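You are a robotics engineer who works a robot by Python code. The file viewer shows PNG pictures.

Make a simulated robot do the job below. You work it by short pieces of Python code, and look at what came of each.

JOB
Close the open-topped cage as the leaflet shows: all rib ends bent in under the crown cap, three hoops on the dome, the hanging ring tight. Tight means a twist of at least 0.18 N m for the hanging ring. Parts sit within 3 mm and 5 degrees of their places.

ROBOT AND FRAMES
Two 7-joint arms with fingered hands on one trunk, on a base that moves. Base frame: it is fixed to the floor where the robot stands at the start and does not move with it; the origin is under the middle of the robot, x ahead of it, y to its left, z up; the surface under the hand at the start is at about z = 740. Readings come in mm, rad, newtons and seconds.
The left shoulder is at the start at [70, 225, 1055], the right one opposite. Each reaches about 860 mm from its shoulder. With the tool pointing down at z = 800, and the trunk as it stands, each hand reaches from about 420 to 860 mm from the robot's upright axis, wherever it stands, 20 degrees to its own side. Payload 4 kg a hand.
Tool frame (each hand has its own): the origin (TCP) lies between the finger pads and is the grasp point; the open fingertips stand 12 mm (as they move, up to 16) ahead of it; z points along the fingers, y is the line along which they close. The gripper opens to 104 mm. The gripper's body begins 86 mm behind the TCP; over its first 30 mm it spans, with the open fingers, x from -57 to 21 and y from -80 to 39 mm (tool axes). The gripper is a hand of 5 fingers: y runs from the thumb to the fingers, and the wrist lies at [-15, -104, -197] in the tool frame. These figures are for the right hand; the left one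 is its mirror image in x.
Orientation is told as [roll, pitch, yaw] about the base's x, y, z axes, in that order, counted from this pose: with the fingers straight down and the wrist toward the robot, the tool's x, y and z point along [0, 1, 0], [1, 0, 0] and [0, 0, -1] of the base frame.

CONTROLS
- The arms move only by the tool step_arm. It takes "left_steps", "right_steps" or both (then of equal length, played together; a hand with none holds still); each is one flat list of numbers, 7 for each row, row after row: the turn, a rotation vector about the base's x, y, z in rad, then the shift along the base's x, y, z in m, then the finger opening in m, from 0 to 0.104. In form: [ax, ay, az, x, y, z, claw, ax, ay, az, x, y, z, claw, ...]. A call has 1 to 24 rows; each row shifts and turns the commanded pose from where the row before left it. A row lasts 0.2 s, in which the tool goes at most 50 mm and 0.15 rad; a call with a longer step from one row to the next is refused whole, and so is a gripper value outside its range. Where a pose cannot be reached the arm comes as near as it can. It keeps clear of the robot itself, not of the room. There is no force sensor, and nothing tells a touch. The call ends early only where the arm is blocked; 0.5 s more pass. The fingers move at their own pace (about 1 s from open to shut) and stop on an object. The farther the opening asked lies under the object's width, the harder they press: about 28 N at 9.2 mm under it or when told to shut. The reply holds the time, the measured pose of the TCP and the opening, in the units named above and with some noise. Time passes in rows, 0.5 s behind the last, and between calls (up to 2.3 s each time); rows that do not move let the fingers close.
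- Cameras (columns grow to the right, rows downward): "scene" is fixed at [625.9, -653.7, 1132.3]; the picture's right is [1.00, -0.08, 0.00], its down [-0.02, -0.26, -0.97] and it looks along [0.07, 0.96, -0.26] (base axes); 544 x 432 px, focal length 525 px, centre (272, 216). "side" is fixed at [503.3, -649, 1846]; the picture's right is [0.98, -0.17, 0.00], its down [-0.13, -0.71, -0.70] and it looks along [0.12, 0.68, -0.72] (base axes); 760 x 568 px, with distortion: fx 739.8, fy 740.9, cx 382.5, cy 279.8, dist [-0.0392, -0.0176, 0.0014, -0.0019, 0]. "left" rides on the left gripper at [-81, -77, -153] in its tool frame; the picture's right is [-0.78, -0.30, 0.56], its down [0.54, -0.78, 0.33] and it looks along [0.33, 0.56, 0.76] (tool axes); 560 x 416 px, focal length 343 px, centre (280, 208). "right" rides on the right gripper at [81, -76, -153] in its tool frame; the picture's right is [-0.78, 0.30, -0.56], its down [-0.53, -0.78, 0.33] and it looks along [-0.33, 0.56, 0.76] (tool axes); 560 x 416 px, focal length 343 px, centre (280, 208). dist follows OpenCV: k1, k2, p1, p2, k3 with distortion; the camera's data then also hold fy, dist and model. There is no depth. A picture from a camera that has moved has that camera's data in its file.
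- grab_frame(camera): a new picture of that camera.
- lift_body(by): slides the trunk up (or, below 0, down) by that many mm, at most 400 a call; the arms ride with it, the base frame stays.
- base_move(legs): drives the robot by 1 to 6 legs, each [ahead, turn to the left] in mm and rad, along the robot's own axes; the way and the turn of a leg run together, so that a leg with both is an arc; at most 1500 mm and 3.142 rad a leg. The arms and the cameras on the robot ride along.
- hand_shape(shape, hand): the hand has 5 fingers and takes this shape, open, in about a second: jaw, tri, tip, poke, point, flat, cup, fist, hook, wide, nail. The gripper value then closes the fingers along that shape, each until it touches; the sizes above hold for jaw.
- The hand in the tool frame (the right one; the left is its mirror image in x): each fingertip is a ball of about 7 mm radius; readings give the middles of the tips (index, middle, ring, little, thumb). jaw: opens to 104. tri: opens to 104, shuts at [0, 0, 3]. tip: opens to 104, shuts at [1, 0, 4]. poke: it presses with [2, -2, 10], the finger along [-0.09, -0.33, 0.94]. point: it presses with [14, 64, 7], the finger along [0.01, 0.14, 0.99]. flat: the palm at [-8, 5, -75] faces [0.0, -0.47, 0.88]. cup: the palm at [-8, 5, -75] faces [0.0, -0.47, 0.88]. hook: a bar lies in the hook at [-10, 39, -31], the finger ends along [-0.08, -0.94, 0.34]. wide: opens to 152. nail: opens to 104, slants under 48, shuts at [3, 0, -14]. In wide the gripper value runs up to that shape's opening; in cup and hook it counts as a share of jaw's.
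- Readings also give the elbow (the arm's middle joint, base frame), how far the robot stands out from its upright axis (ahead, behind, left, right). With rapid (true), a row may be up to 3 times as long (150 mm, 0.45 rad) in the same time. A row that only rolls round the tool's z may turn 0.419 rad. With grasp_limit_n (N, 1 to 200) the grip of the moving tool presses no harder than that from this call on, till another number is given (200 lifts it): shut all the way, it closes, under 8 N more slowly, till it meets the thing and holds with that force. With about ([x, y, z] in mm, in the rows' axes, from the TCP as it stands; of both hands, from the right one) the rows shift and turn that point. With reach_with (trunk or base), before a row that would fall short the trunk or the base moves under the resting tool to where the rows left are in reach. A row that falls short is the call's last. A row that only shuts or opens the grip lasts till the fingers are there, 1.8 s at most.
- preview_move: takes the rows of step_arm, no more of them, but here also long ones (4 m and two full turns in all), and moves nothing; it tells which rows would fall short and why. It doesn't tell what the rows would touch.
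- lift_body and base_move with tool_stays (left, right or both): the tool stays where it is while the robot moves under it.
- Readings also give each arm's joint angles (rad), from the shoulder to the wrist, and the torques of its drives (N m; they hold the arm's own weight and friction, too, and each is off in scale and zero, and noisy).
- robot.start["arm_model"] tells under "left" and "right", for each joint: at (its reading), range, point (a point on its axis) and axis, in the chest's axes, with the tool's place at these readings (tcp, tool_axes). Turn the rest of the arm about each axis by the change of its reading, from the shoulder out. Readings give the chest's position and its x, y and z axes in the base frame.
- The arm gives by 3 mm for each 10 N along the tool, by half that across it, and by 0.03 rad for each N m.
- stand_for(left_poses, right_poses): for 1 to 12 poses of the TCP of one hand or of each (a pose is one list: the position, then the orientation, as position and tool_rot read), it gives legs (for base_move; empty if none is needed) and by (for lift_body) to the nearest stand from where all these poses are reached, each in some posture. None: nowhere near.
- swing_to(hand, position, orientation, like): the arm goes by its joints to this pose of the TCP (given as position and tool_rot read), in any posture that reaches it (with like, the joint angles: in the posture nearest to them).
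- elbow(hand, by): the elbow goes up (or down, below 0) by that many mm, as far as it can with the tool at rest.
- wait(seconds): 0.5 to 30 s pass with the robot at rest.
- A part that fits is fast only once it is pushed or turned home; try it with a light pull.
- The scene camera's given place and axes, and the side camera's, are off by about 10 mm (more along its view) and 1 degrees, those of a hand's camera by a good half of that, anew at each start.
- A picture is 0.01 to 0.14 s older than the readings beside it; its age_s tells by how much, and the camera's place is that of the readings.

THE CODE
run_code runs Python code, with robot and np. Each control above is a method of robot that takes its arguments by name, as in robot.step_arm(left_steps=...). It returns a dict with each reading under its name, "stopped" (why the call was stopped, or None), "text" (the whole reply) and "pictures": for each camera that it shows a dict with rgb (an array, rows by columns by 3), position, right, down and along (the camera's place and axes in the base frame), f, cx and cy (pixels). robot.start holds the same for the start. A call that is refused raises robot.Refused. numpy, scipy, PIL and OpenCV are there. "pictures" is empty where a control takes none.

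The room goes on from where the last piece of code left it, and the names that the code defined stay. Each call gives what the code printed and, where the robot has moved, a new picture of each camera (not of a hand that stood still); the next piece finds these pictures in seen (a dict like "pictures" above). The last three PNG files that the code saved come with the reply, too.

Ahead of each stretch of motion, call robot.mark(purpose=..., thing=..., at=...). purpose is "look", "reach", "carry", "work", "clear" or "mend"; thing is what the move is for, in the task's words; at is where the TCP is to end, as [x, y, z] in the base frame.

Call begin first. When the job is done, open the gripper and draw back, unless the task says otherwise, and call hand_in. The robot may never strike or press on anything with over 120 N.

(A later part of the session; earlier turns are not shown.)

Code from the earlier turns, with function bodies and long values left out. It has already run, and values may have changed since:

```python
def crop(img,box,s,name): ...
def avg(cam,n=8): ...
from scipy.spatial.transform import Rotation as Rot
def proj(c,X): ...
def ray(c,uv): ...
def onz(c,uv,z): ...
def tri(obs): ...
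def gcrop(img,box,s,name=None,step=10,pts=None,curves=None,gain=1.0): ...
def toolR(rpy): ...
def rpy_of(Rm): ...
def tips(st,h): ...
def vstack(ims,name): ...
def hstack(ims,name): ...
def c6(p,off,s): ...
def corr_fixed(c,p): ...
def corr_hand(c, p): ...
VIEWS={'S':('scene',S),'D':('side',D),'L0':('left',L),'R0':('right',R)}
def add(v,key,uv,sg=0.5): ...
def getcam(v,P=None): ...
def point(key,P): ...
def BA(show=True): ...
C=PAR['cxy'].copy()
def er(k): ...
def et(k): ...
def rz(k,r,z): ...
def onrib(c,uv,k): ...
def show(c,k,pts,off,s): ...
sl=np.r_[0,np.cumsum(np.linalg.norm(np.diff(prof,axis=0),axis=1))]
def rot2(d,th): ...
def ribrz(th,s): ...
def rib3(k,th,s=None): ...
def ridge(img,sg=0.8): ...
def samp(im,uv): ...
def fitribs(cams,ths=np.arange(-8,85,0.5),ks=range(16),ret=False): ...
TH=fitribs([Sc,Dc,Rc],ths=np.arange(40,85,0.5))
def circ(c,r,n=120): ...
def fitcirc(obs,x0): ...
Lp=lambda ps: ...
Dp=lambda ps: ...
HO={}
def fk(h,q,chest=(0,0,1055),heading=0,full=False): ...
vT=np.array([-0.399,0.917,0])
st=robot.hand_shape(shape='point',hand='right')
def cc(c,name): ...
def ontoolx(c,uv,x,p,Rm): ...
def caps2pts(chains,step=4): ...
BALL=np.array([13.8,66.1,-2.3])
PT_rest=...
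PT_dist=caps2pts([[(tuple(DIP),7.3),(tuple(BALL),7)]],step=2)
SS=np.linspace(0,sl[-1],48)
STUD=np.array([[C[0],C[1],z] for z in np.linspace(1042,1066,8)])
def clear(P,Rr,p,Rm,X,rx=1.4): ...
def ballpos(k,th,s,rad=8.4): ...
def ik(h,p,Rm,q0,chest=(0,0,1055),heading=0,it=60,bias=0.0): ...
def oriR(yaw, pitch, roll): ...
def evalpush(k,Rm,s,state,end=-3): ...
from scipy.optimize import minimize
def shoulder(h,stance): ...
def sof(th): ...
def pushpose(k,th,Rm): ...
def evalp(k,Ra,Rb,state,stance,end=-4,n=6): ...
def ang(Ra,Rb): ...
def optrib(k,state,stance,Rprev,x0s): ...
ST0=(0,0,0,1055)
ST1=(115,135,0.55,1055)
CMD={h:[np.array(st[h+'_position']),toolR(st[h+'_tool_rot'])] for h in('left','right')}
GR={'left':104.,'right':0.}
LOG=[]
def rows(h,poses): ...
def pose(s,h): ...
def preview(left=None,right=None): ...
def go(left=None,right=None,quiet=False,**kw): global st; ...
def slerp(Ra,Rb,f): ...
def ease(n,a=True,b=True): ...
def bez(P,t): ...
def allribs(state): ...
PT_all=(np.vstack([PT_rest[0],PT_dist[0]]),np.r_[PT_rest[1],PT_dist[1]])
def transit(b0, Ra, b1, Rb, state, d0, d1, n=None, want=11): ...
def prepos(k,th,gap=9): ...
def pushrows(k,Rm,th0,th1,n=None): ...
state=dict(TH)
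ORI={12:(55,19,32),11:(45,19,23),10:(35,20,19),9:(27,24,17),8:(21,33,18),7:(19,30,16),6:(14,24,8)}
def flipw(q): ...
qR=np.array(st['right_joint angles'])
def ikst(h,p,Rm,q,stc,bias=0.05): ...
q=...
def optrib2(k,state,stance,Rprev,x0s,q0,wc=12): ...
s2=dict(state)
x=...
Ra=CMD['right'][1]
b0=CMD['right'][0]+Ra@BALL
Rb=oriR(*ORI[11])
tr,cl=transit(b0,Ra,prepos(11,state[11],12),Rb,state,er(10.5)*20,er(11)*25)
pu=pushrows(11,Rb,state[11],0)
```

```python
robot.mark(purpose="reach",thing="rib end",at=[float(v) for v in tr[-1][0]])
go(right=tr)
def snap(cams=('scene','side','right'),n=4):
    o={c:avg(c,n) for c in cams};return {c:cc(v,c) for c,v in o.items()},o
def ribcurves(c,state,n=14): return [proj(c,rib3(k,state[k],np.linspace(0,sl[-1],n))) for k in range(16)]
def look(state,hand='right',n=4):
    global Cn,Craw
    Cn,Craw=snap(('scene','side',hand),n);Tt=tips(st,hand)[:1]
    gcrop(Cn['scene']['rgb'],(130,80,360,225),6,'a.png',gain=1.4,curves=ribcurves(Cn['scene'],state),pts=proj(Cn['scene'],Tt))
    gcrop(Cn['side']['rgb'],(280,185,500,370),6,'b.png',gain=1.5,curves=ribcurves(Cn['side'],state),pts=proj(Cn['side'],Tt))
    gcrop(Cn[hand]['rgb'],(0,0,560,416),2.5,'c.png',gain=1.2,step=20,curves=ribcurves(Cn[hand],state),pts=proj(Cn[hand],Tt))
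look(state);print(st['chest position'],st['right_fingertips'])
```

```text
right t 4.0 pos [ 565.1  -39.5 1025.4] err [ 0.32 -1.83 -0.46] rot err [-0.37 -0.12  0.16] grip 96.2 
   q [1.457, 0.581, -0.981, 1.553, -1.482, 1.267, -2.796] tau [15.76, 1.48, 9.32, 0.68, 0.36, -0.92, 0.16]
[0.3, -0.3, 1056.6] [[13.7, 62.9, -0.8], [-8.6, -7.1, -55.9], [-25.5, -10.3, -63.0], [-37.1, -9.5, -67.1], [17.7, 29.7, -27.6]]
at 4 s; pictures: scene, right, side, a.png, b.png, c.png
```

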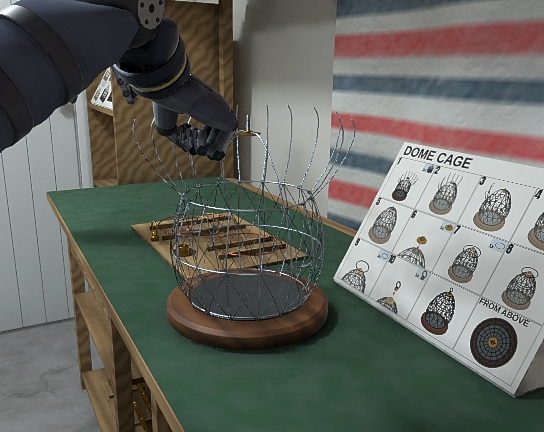

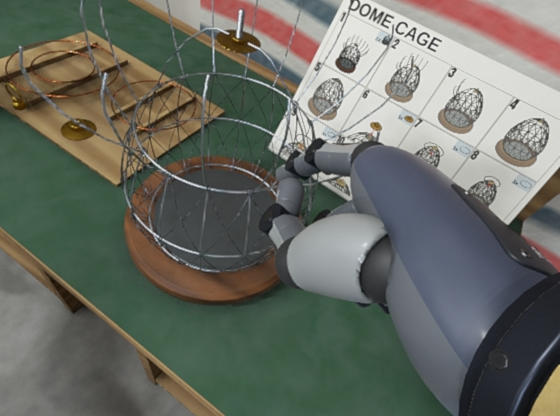

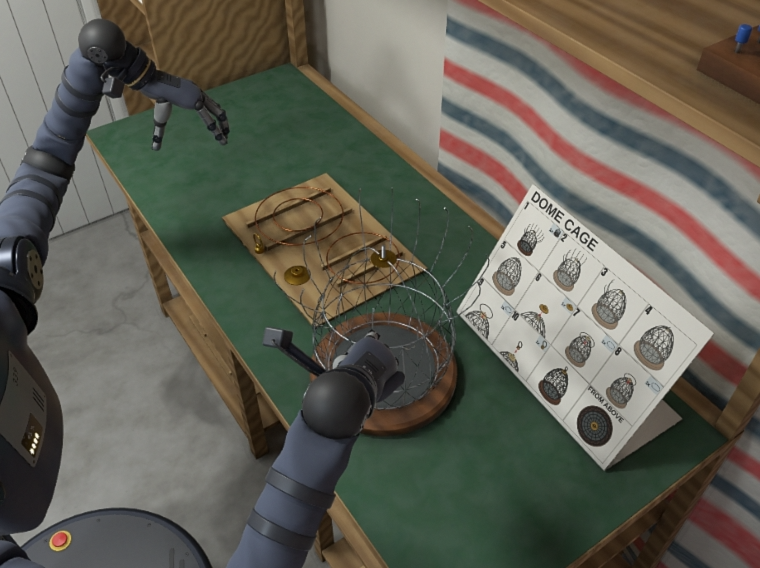

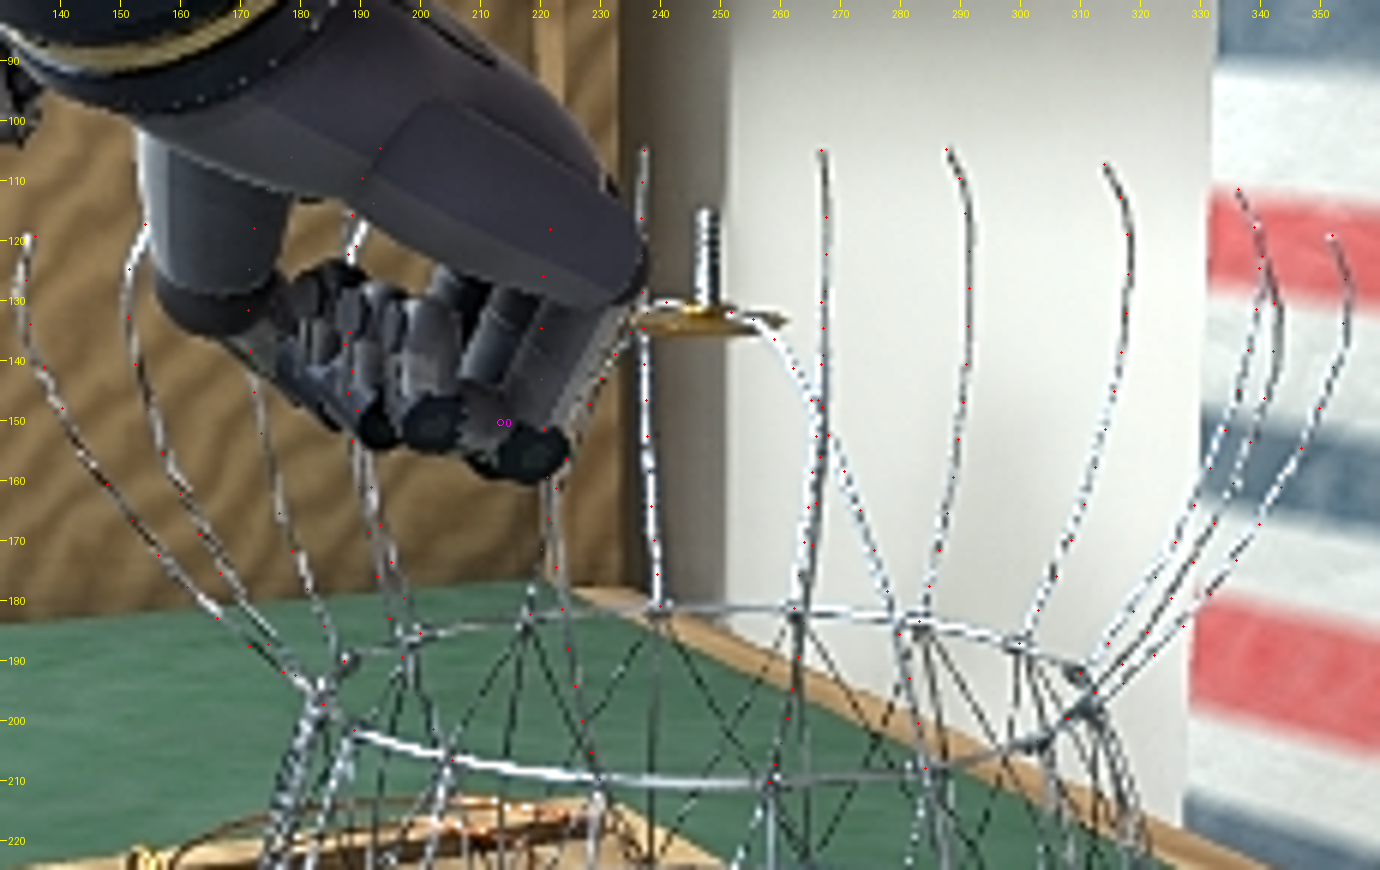

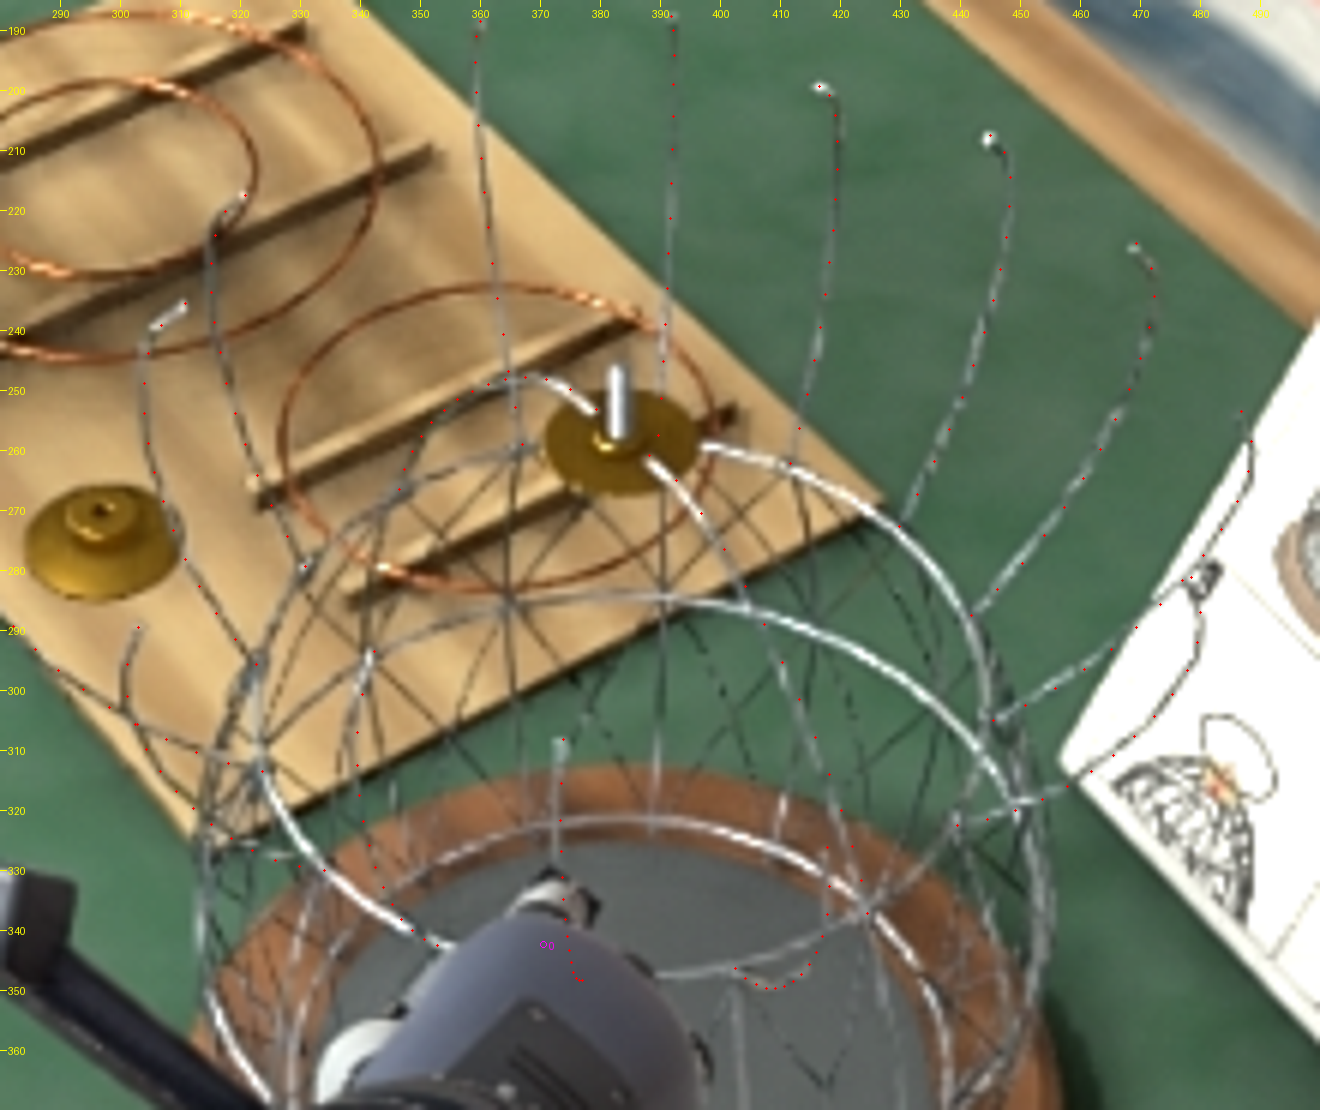

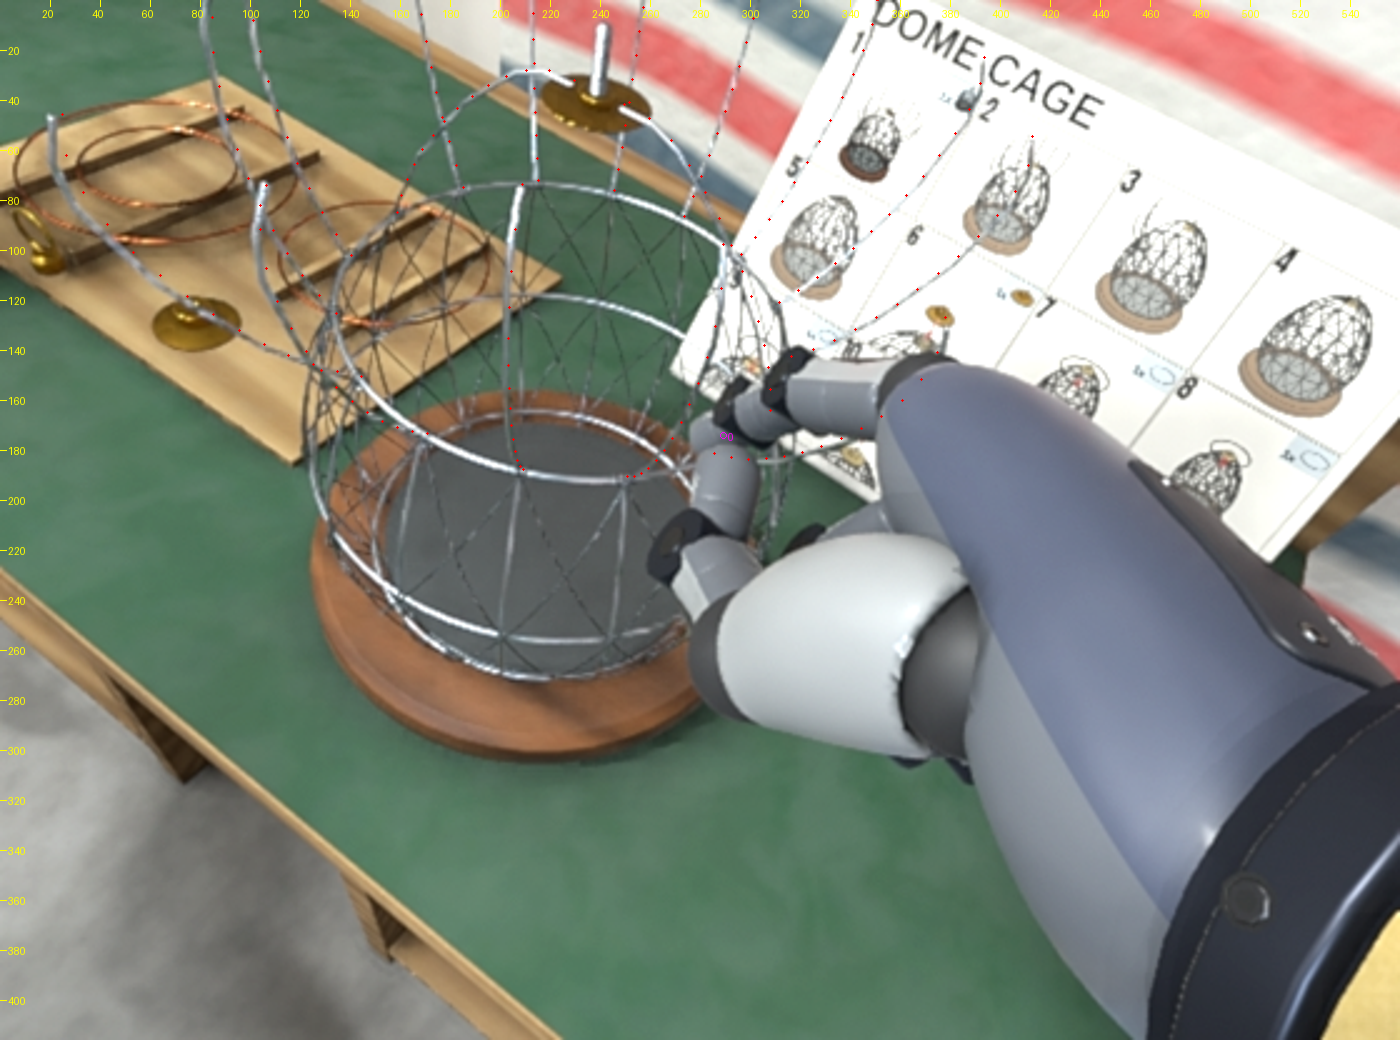

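```python
BALL=np.array([13.7,62.9,-0.8]);DIP=np.array([13.4,61,-16.7])
PT_dist=caps2pts([[(tuple(DIP),7.3),(tuple(BALL),7)]],step=2)
PT_all=(np.vstack([PT_rest[0],PT_dist[0]]),np.r_[PT_rest[1],PT_dist[1]])
VIEWS['R1']=('right',Craw['right']);st_R1=st
pu=pushrows(11,oriR(*ORI[11]),state[11],0,n=10)
robot.mark(purpose="work",thing="rib end",at=[float(v) for v in pu[-1][0]])
go(right=pu);print(st['right_fingertips'])
state[11]=0;look(state)
```

```text
right t 6.4 pos [ 596.9   68.8 1022.1] err [-1.02 -0.29  0.82] rot err [-0.14 -0.3  -0.01] grip 0.0 
   q [1.517, 0.29, -1.066, 1.309, -1.59, 1.189, -2.765] tau [16.0, 1.44, 7.94, 1.22, 0.04, -0.88, 0.22]
[[14.6, 65.0, -0.8], [-8.6, -7.1, -55.9], [-25.5, -10.3, -63.0], [-37.1, -9.5, -67.1], [17.7, 29.7, -27.6]]
at 6 s; pictures: scene, right, side, a.png, b.png, c.png
```

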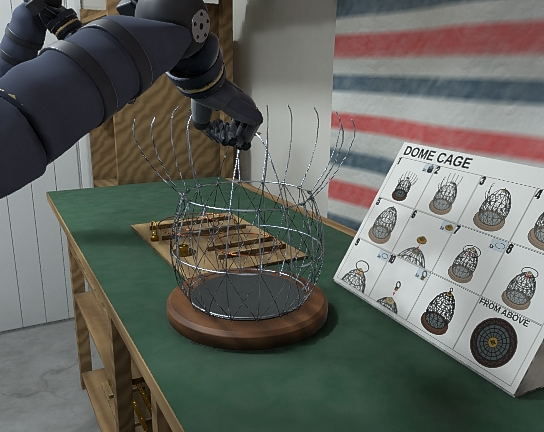

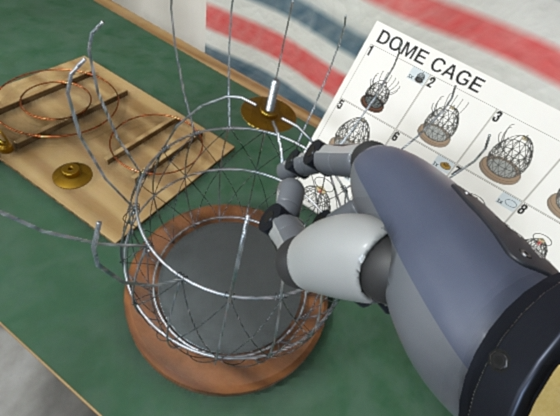

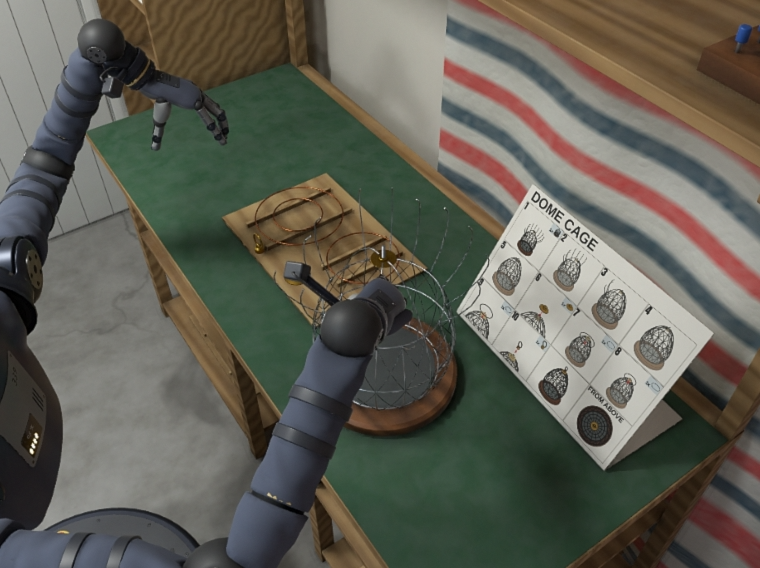

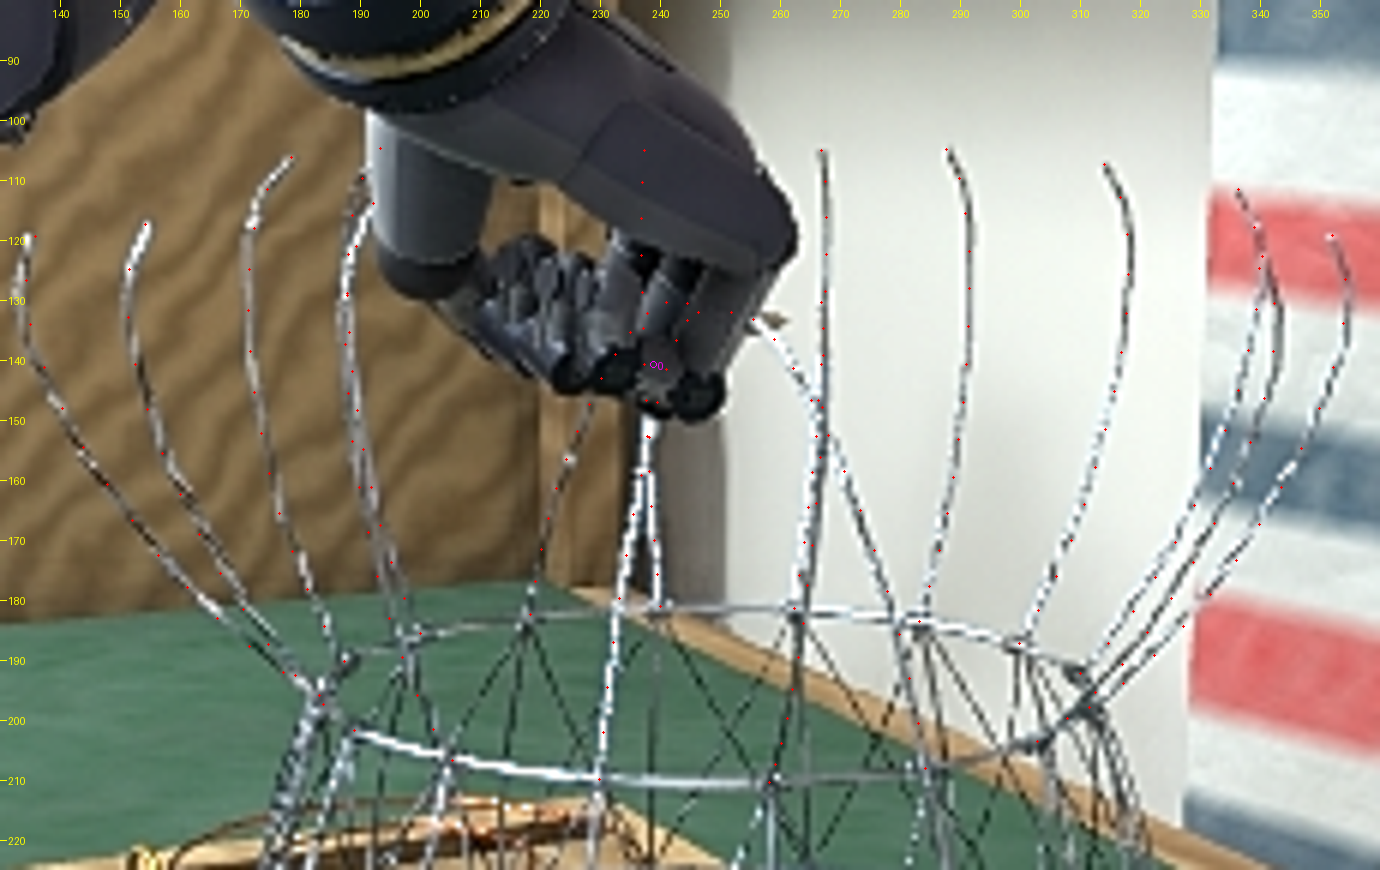

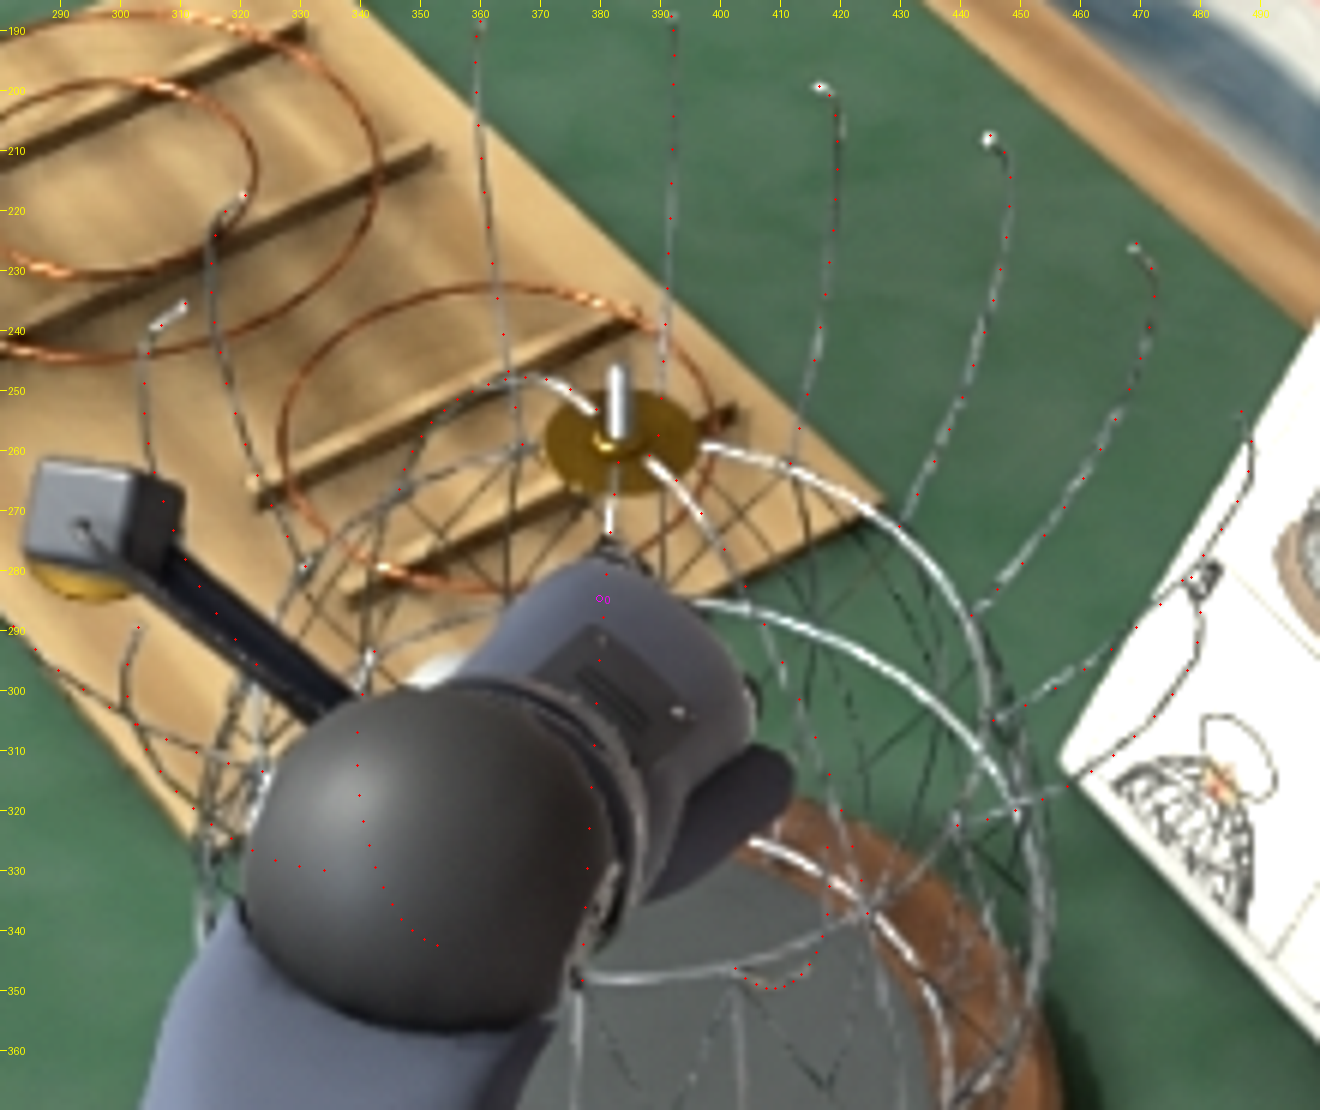

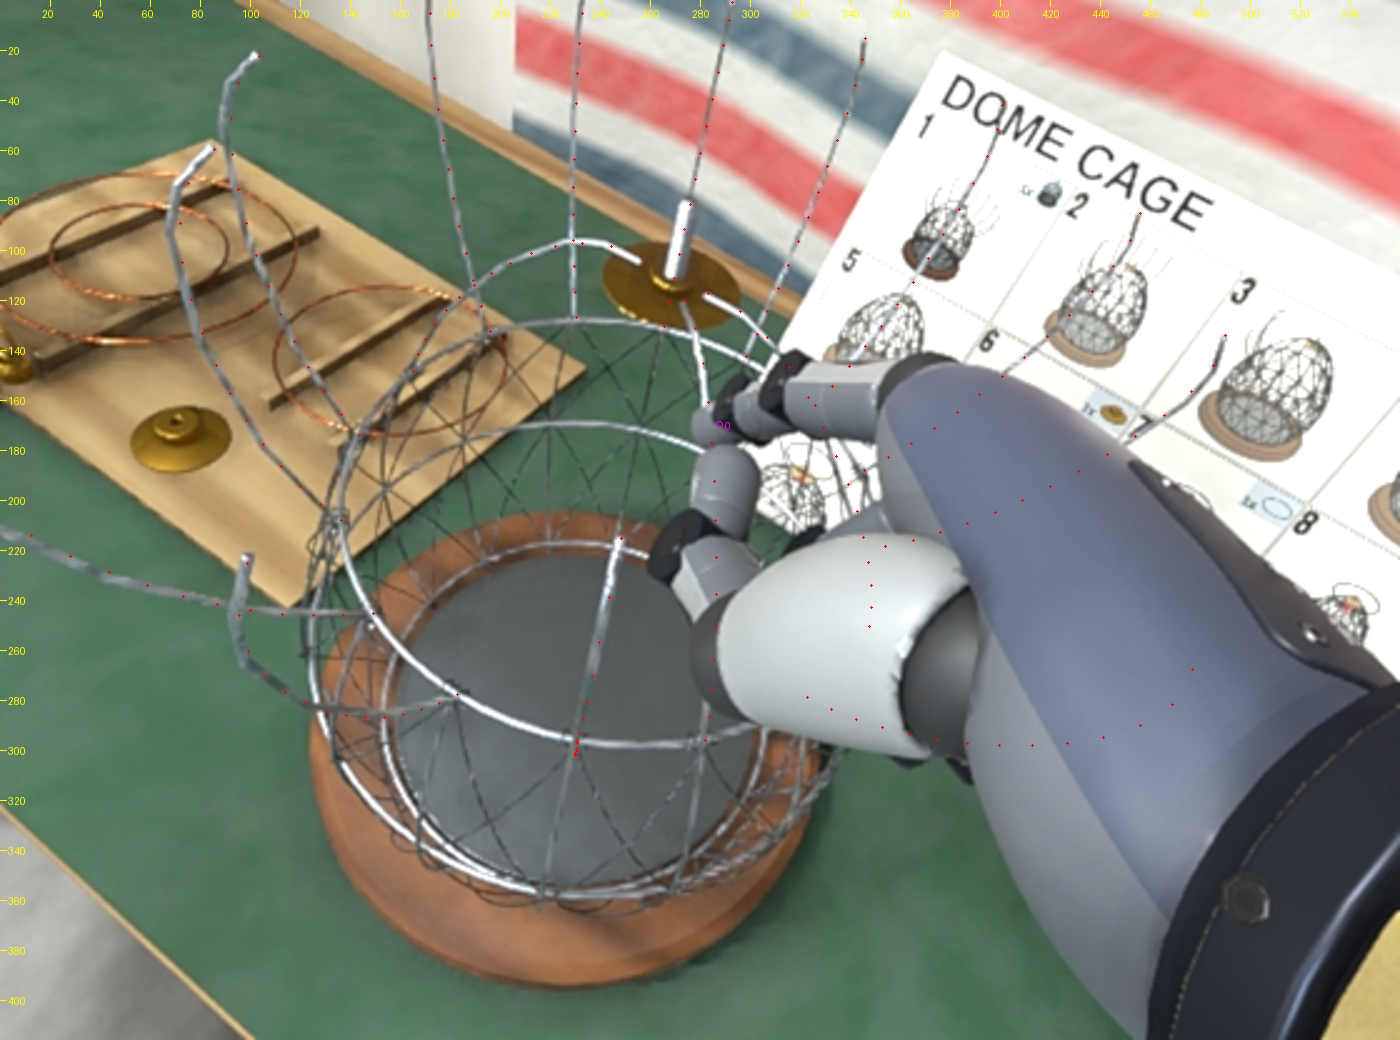

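```python
def zoomcrown(c,name=None,ks=(),ths=(0,),half=36,s=12,gain=1.3):
    u=proj(c,[*C,1048])[0];box=(int(u[0]-half),int(u[1]-half*0.9),int(u[0]+half),int(u[1]+half*1.1))
    cv=[proj(c,rib3(k,th,np.linspace(100,sl[-1],4))) for k in ks for th in ths]+[proj(c,circ([*C,1040.8],20.7,24)),proj(c,[[*C,1068.4]])]
    return gcrop(c['rgb'],box,s,name,gain=gain,curves=cv)
hstack([zoomcrown(Cn['right'],ks=(11,5,13),ths=(0,4),half=40,s=11),zoomcrown(Cn['side'],ks=(11,5,13),ths=(0,4),half=22,s=14)],'a.png')
print(fitribs([Cn['side'],Cn['right']],ths=np.arange(-8,10,.5),ks=[11,5,13]))
b=tips(st,'right')[0];d=b-np.r_[C,0];print(d@er(11),d@et(11),b[2])
for th in(0,1,2,3,4):print(th,np.linalg.norm(rib3(11,th,np.linspace(80,120,200))-b,axis=1).min())
```

```text
{11: np.float64(-1.0), 5: np.float64(0.0), 13: np.float64(-1.0)}
51.905052892880164 -0.5421653314006607 1035.8291160317592
0 8.51653217399167
1 6.835520728382677
2 5.1497118497215695
3 3.4638242769036505
4 1.7979883395002476
at 6 s; pictures: a.png
```

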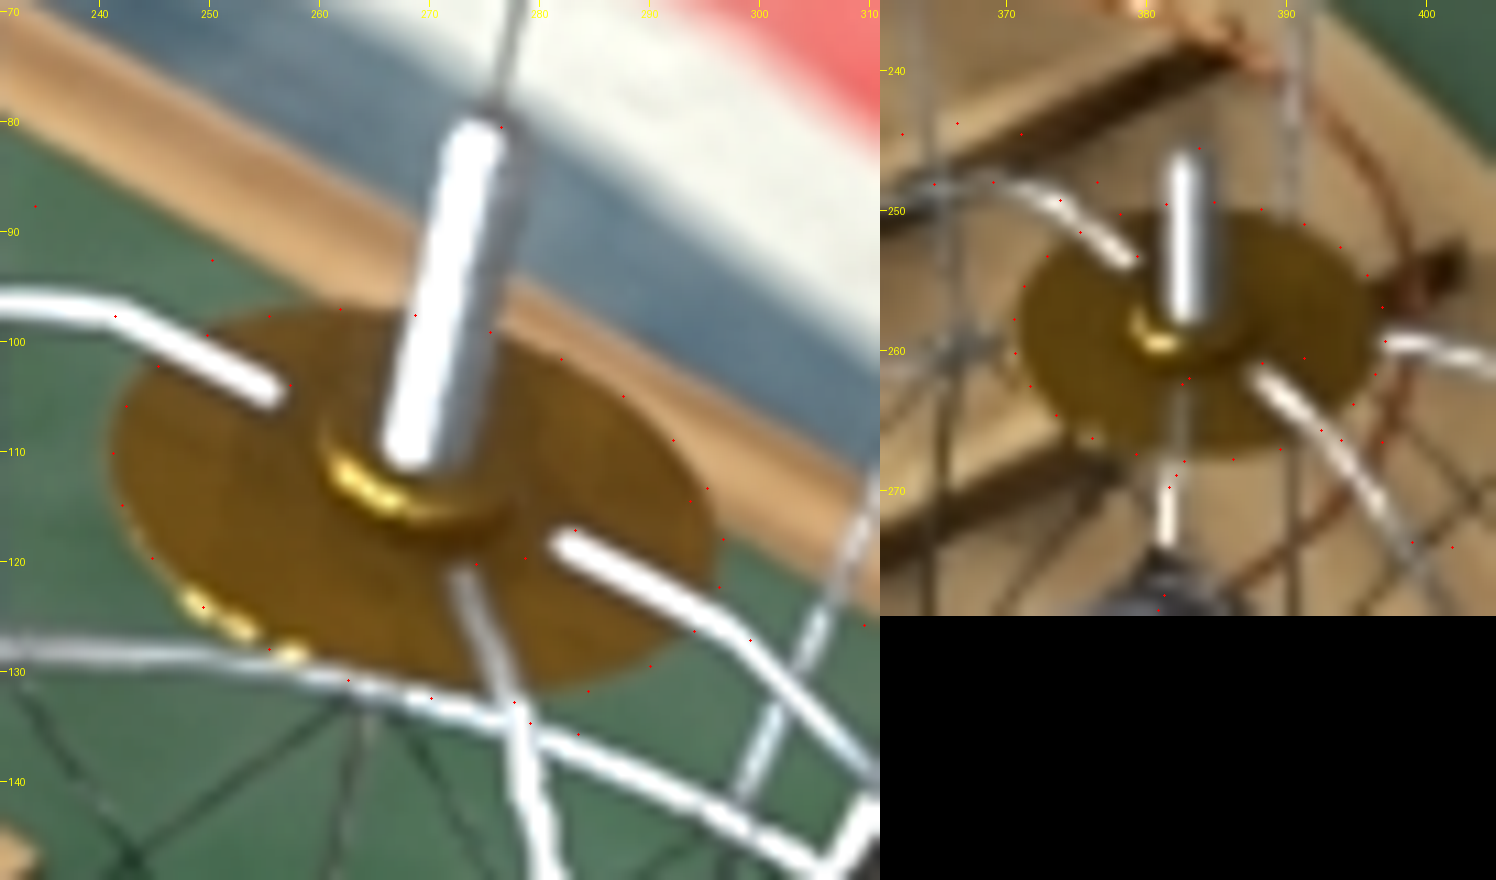

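```python
VIEWS['R2']=('right',Craw['right']);st_R2=st
def ret(k,k2,state,gap=10):
    Ra=CMD['right'][1];b0=CMD['right'][0]+Ra@BALL;Rb=oriR(*ORI[k2])
    return transit(b0,Ra,prepos(k2,state[k2],gap),Rb,state,er(k)*45+[0,0,25],er(k2)*35-(er(k2)-er(k))*60)
tr,cl=ret(11,10,state);print(np.array(cl));print(np.array([p+Rm@BALL for p,Rm in tr]))
robot.mark(purpose="reach",thing="next rib end",at=[float(v) for v in tr[-1][0]])
go(right=tr[:2]);print(st['right_fingertips'])
Cn,Craw=snap()
hstack([zoomcrown(Cn['right'],ks=(11,5,13),ths=(0,4),half=40,s=11),zoomcrown(Cn['side'],ks=(11,5,13),ths=(0,4),half=22,s=14)],'a.png')
print(fitribs([Cn['side'],Cn['right']],ths=np.arange(-8,20,.5),ks=[11,5,13]))
```

```text
[11.3 10.8 19.3 13.4 15.8 10. ]
[[ 632.19  107.79 1038.71]
 [ 621.13   89.31 1043.46]
 [ 603.77   68.17 1046.04]
 [ 583.17   50.   1046.19]
 [ 563.12   41.83 1044.96]
 [ 556.33   51.15 1044.88]]
right t 7.3 pos [ 580.2   39.9 1028.8] err [-0.71 -1.17 -0.54] rot err [-0.    0.12 -0.04] grip 0.0 
   q [1.508, 0.401, -1.056, 1.473, -1.614, 1.19, -2.674] tau [17.32, 0.8, 9.0, 0.56, 0.08, -0.95, 0.24]
[[14.9, 63.3, -0.1], [-8.6, -7.1, -55.9], [-25.5, -10.3, -63.0], [-37.1, -9.5, -67.1], [17.7, 29.7, -27.6]]
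{11: np.float64(-0.5), 5: np.float64(-0.5), 13: np.float64(-1.0)}
at 7 s; pictures: scene, right, side, a.png
```

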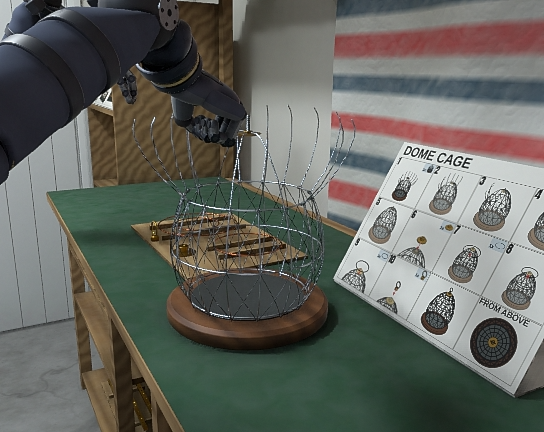

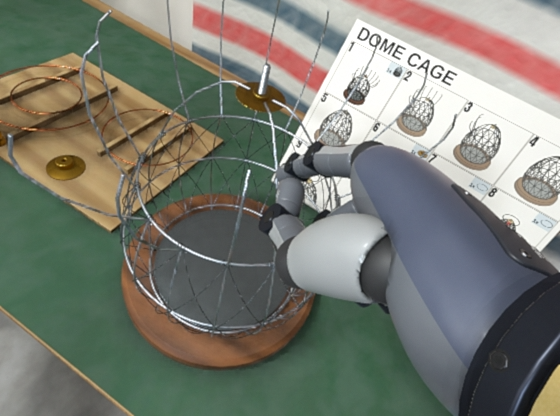

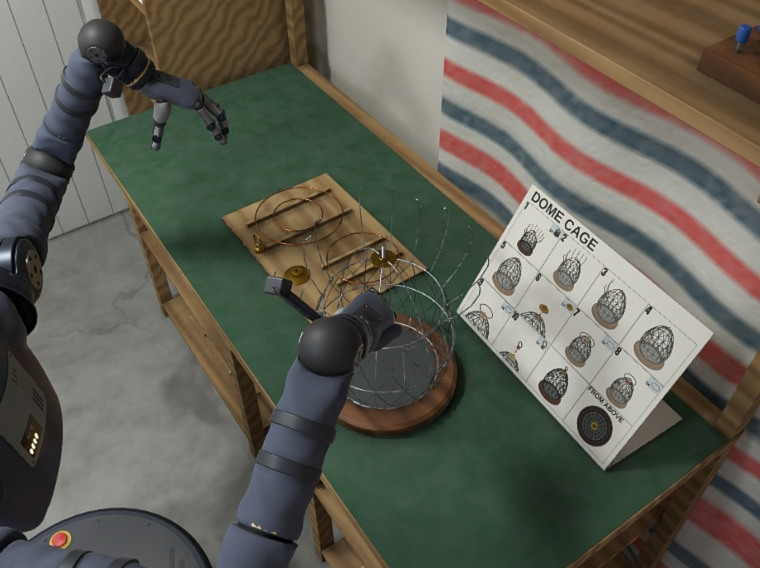

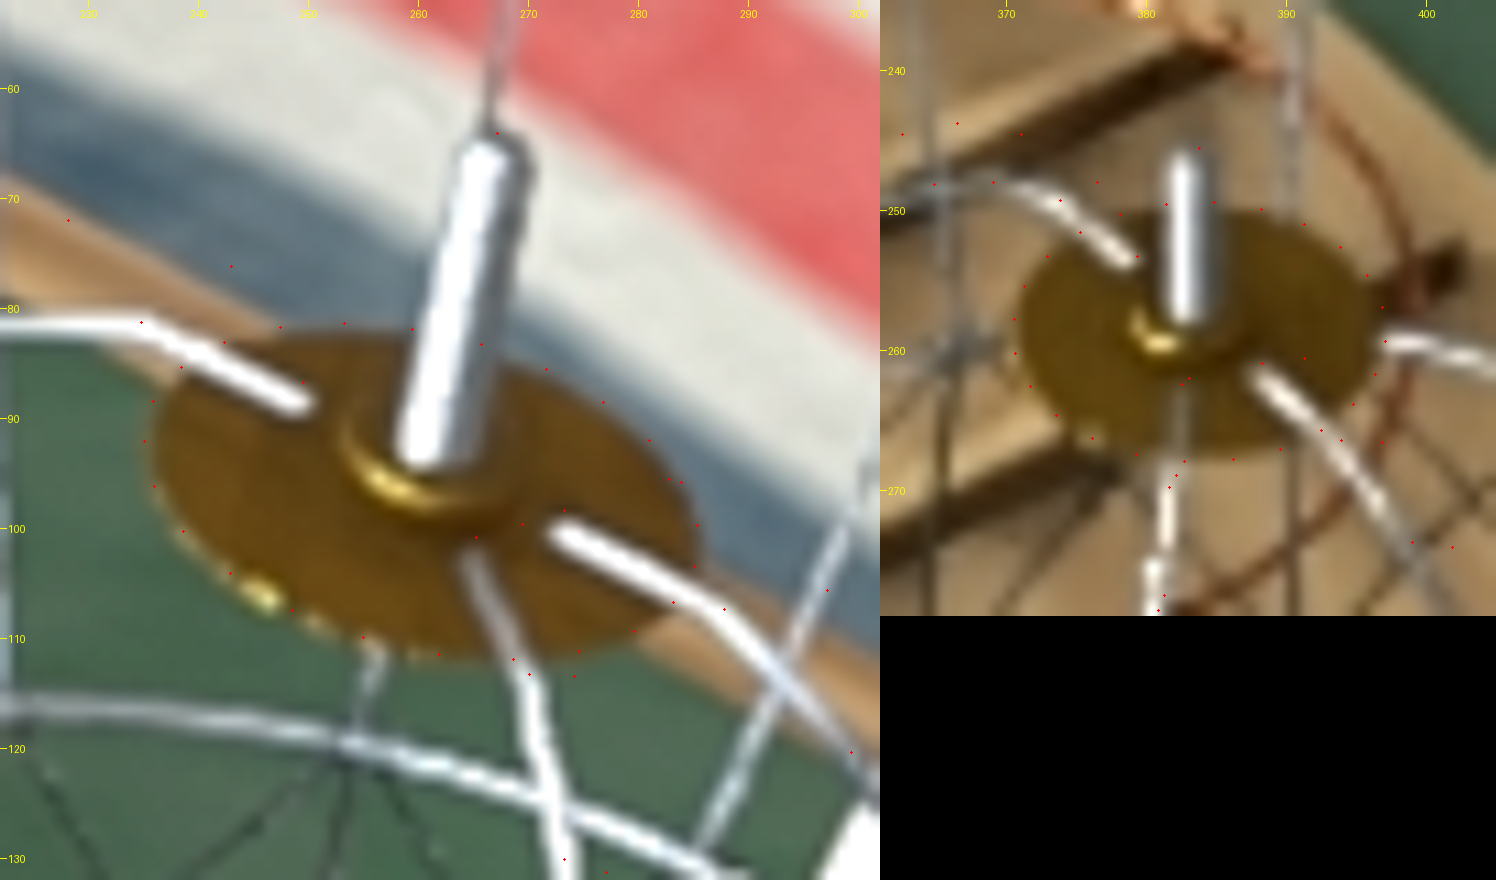

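```python
VIEWS['R3']=('right',Craw['right'])
BALL=np.array([14.3,63.2,-0.4])
def stroke(k,tr,end=-0.5):
    pu=pushrows(k,oriR(*ORI[k]),state[k],end);pv=preview(right=tr+pu)
    if 'every row' not in pv: print(k,pv);raise SystemExit
    robot.mark(purpose="work",thing="rib end, bent in onto the crown",at=[float(v) for v in pu[-1][0]])
    go(right=tr+pu);state[k]=0
    b=tips(st,'right')[0];d=b-np.r_[C,0];print('   rib',k,'tip',st['right_fingertips'][0],'r,t,z',round(d@er(k),1),round(d@et(k),1),round(b[2],1))
stroke(10,tr[2:])
tr,cl=ret(10,9,state);print(np.array(cl))
if min(cl)>7: stroke(9,tr)
look(state)
hstack([zoomcrown(Cn['right'],ks=(9,10,11,5,13),half=40,s=11),zoomcrown(Cn['side'],ks=(9,10,11,5,13),half=22,s=14)],'b.png')
```

```text
right t 10.2 pos [ 573.5   83.7 1017.7] err [-0.67 -1.72  1.9 ] rot err [ 0.02 -0.09  0.02] grip 0.0 
   q [1.513, 0.342, -1.127, 1.609, -1.92, 1.136, -2.374] tau [15.19, 1.41, 8.97, 0.51, -0.3, -1.1, 0.23]
   rib 10 tip [13.5, 65.1, -0.7] r,t,z 53.1 1.9 1036.3
[11.7 23.5 20.8 13.5 13.2 10.4]
right t 13.7 pos [ 558.8  105.  1007.7] err [-0.93 -2.41  0.74] rot err [ 0.03 -0.27  0.15] grip 0.0 
   q [1.482, 0.342, -1.199, 1.801, -2.265, 1.108, -2.065] tau [14.34, 1.83, 8.99, -0.07, -0.66, -0.74, 0.21]
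   rib 9 tip [14.4, 65.5, -0.1] r,t,z 52.7 1.4 1035.4
at 14 s; pictures: scene, right, side, a.png, c.png, b.png
```

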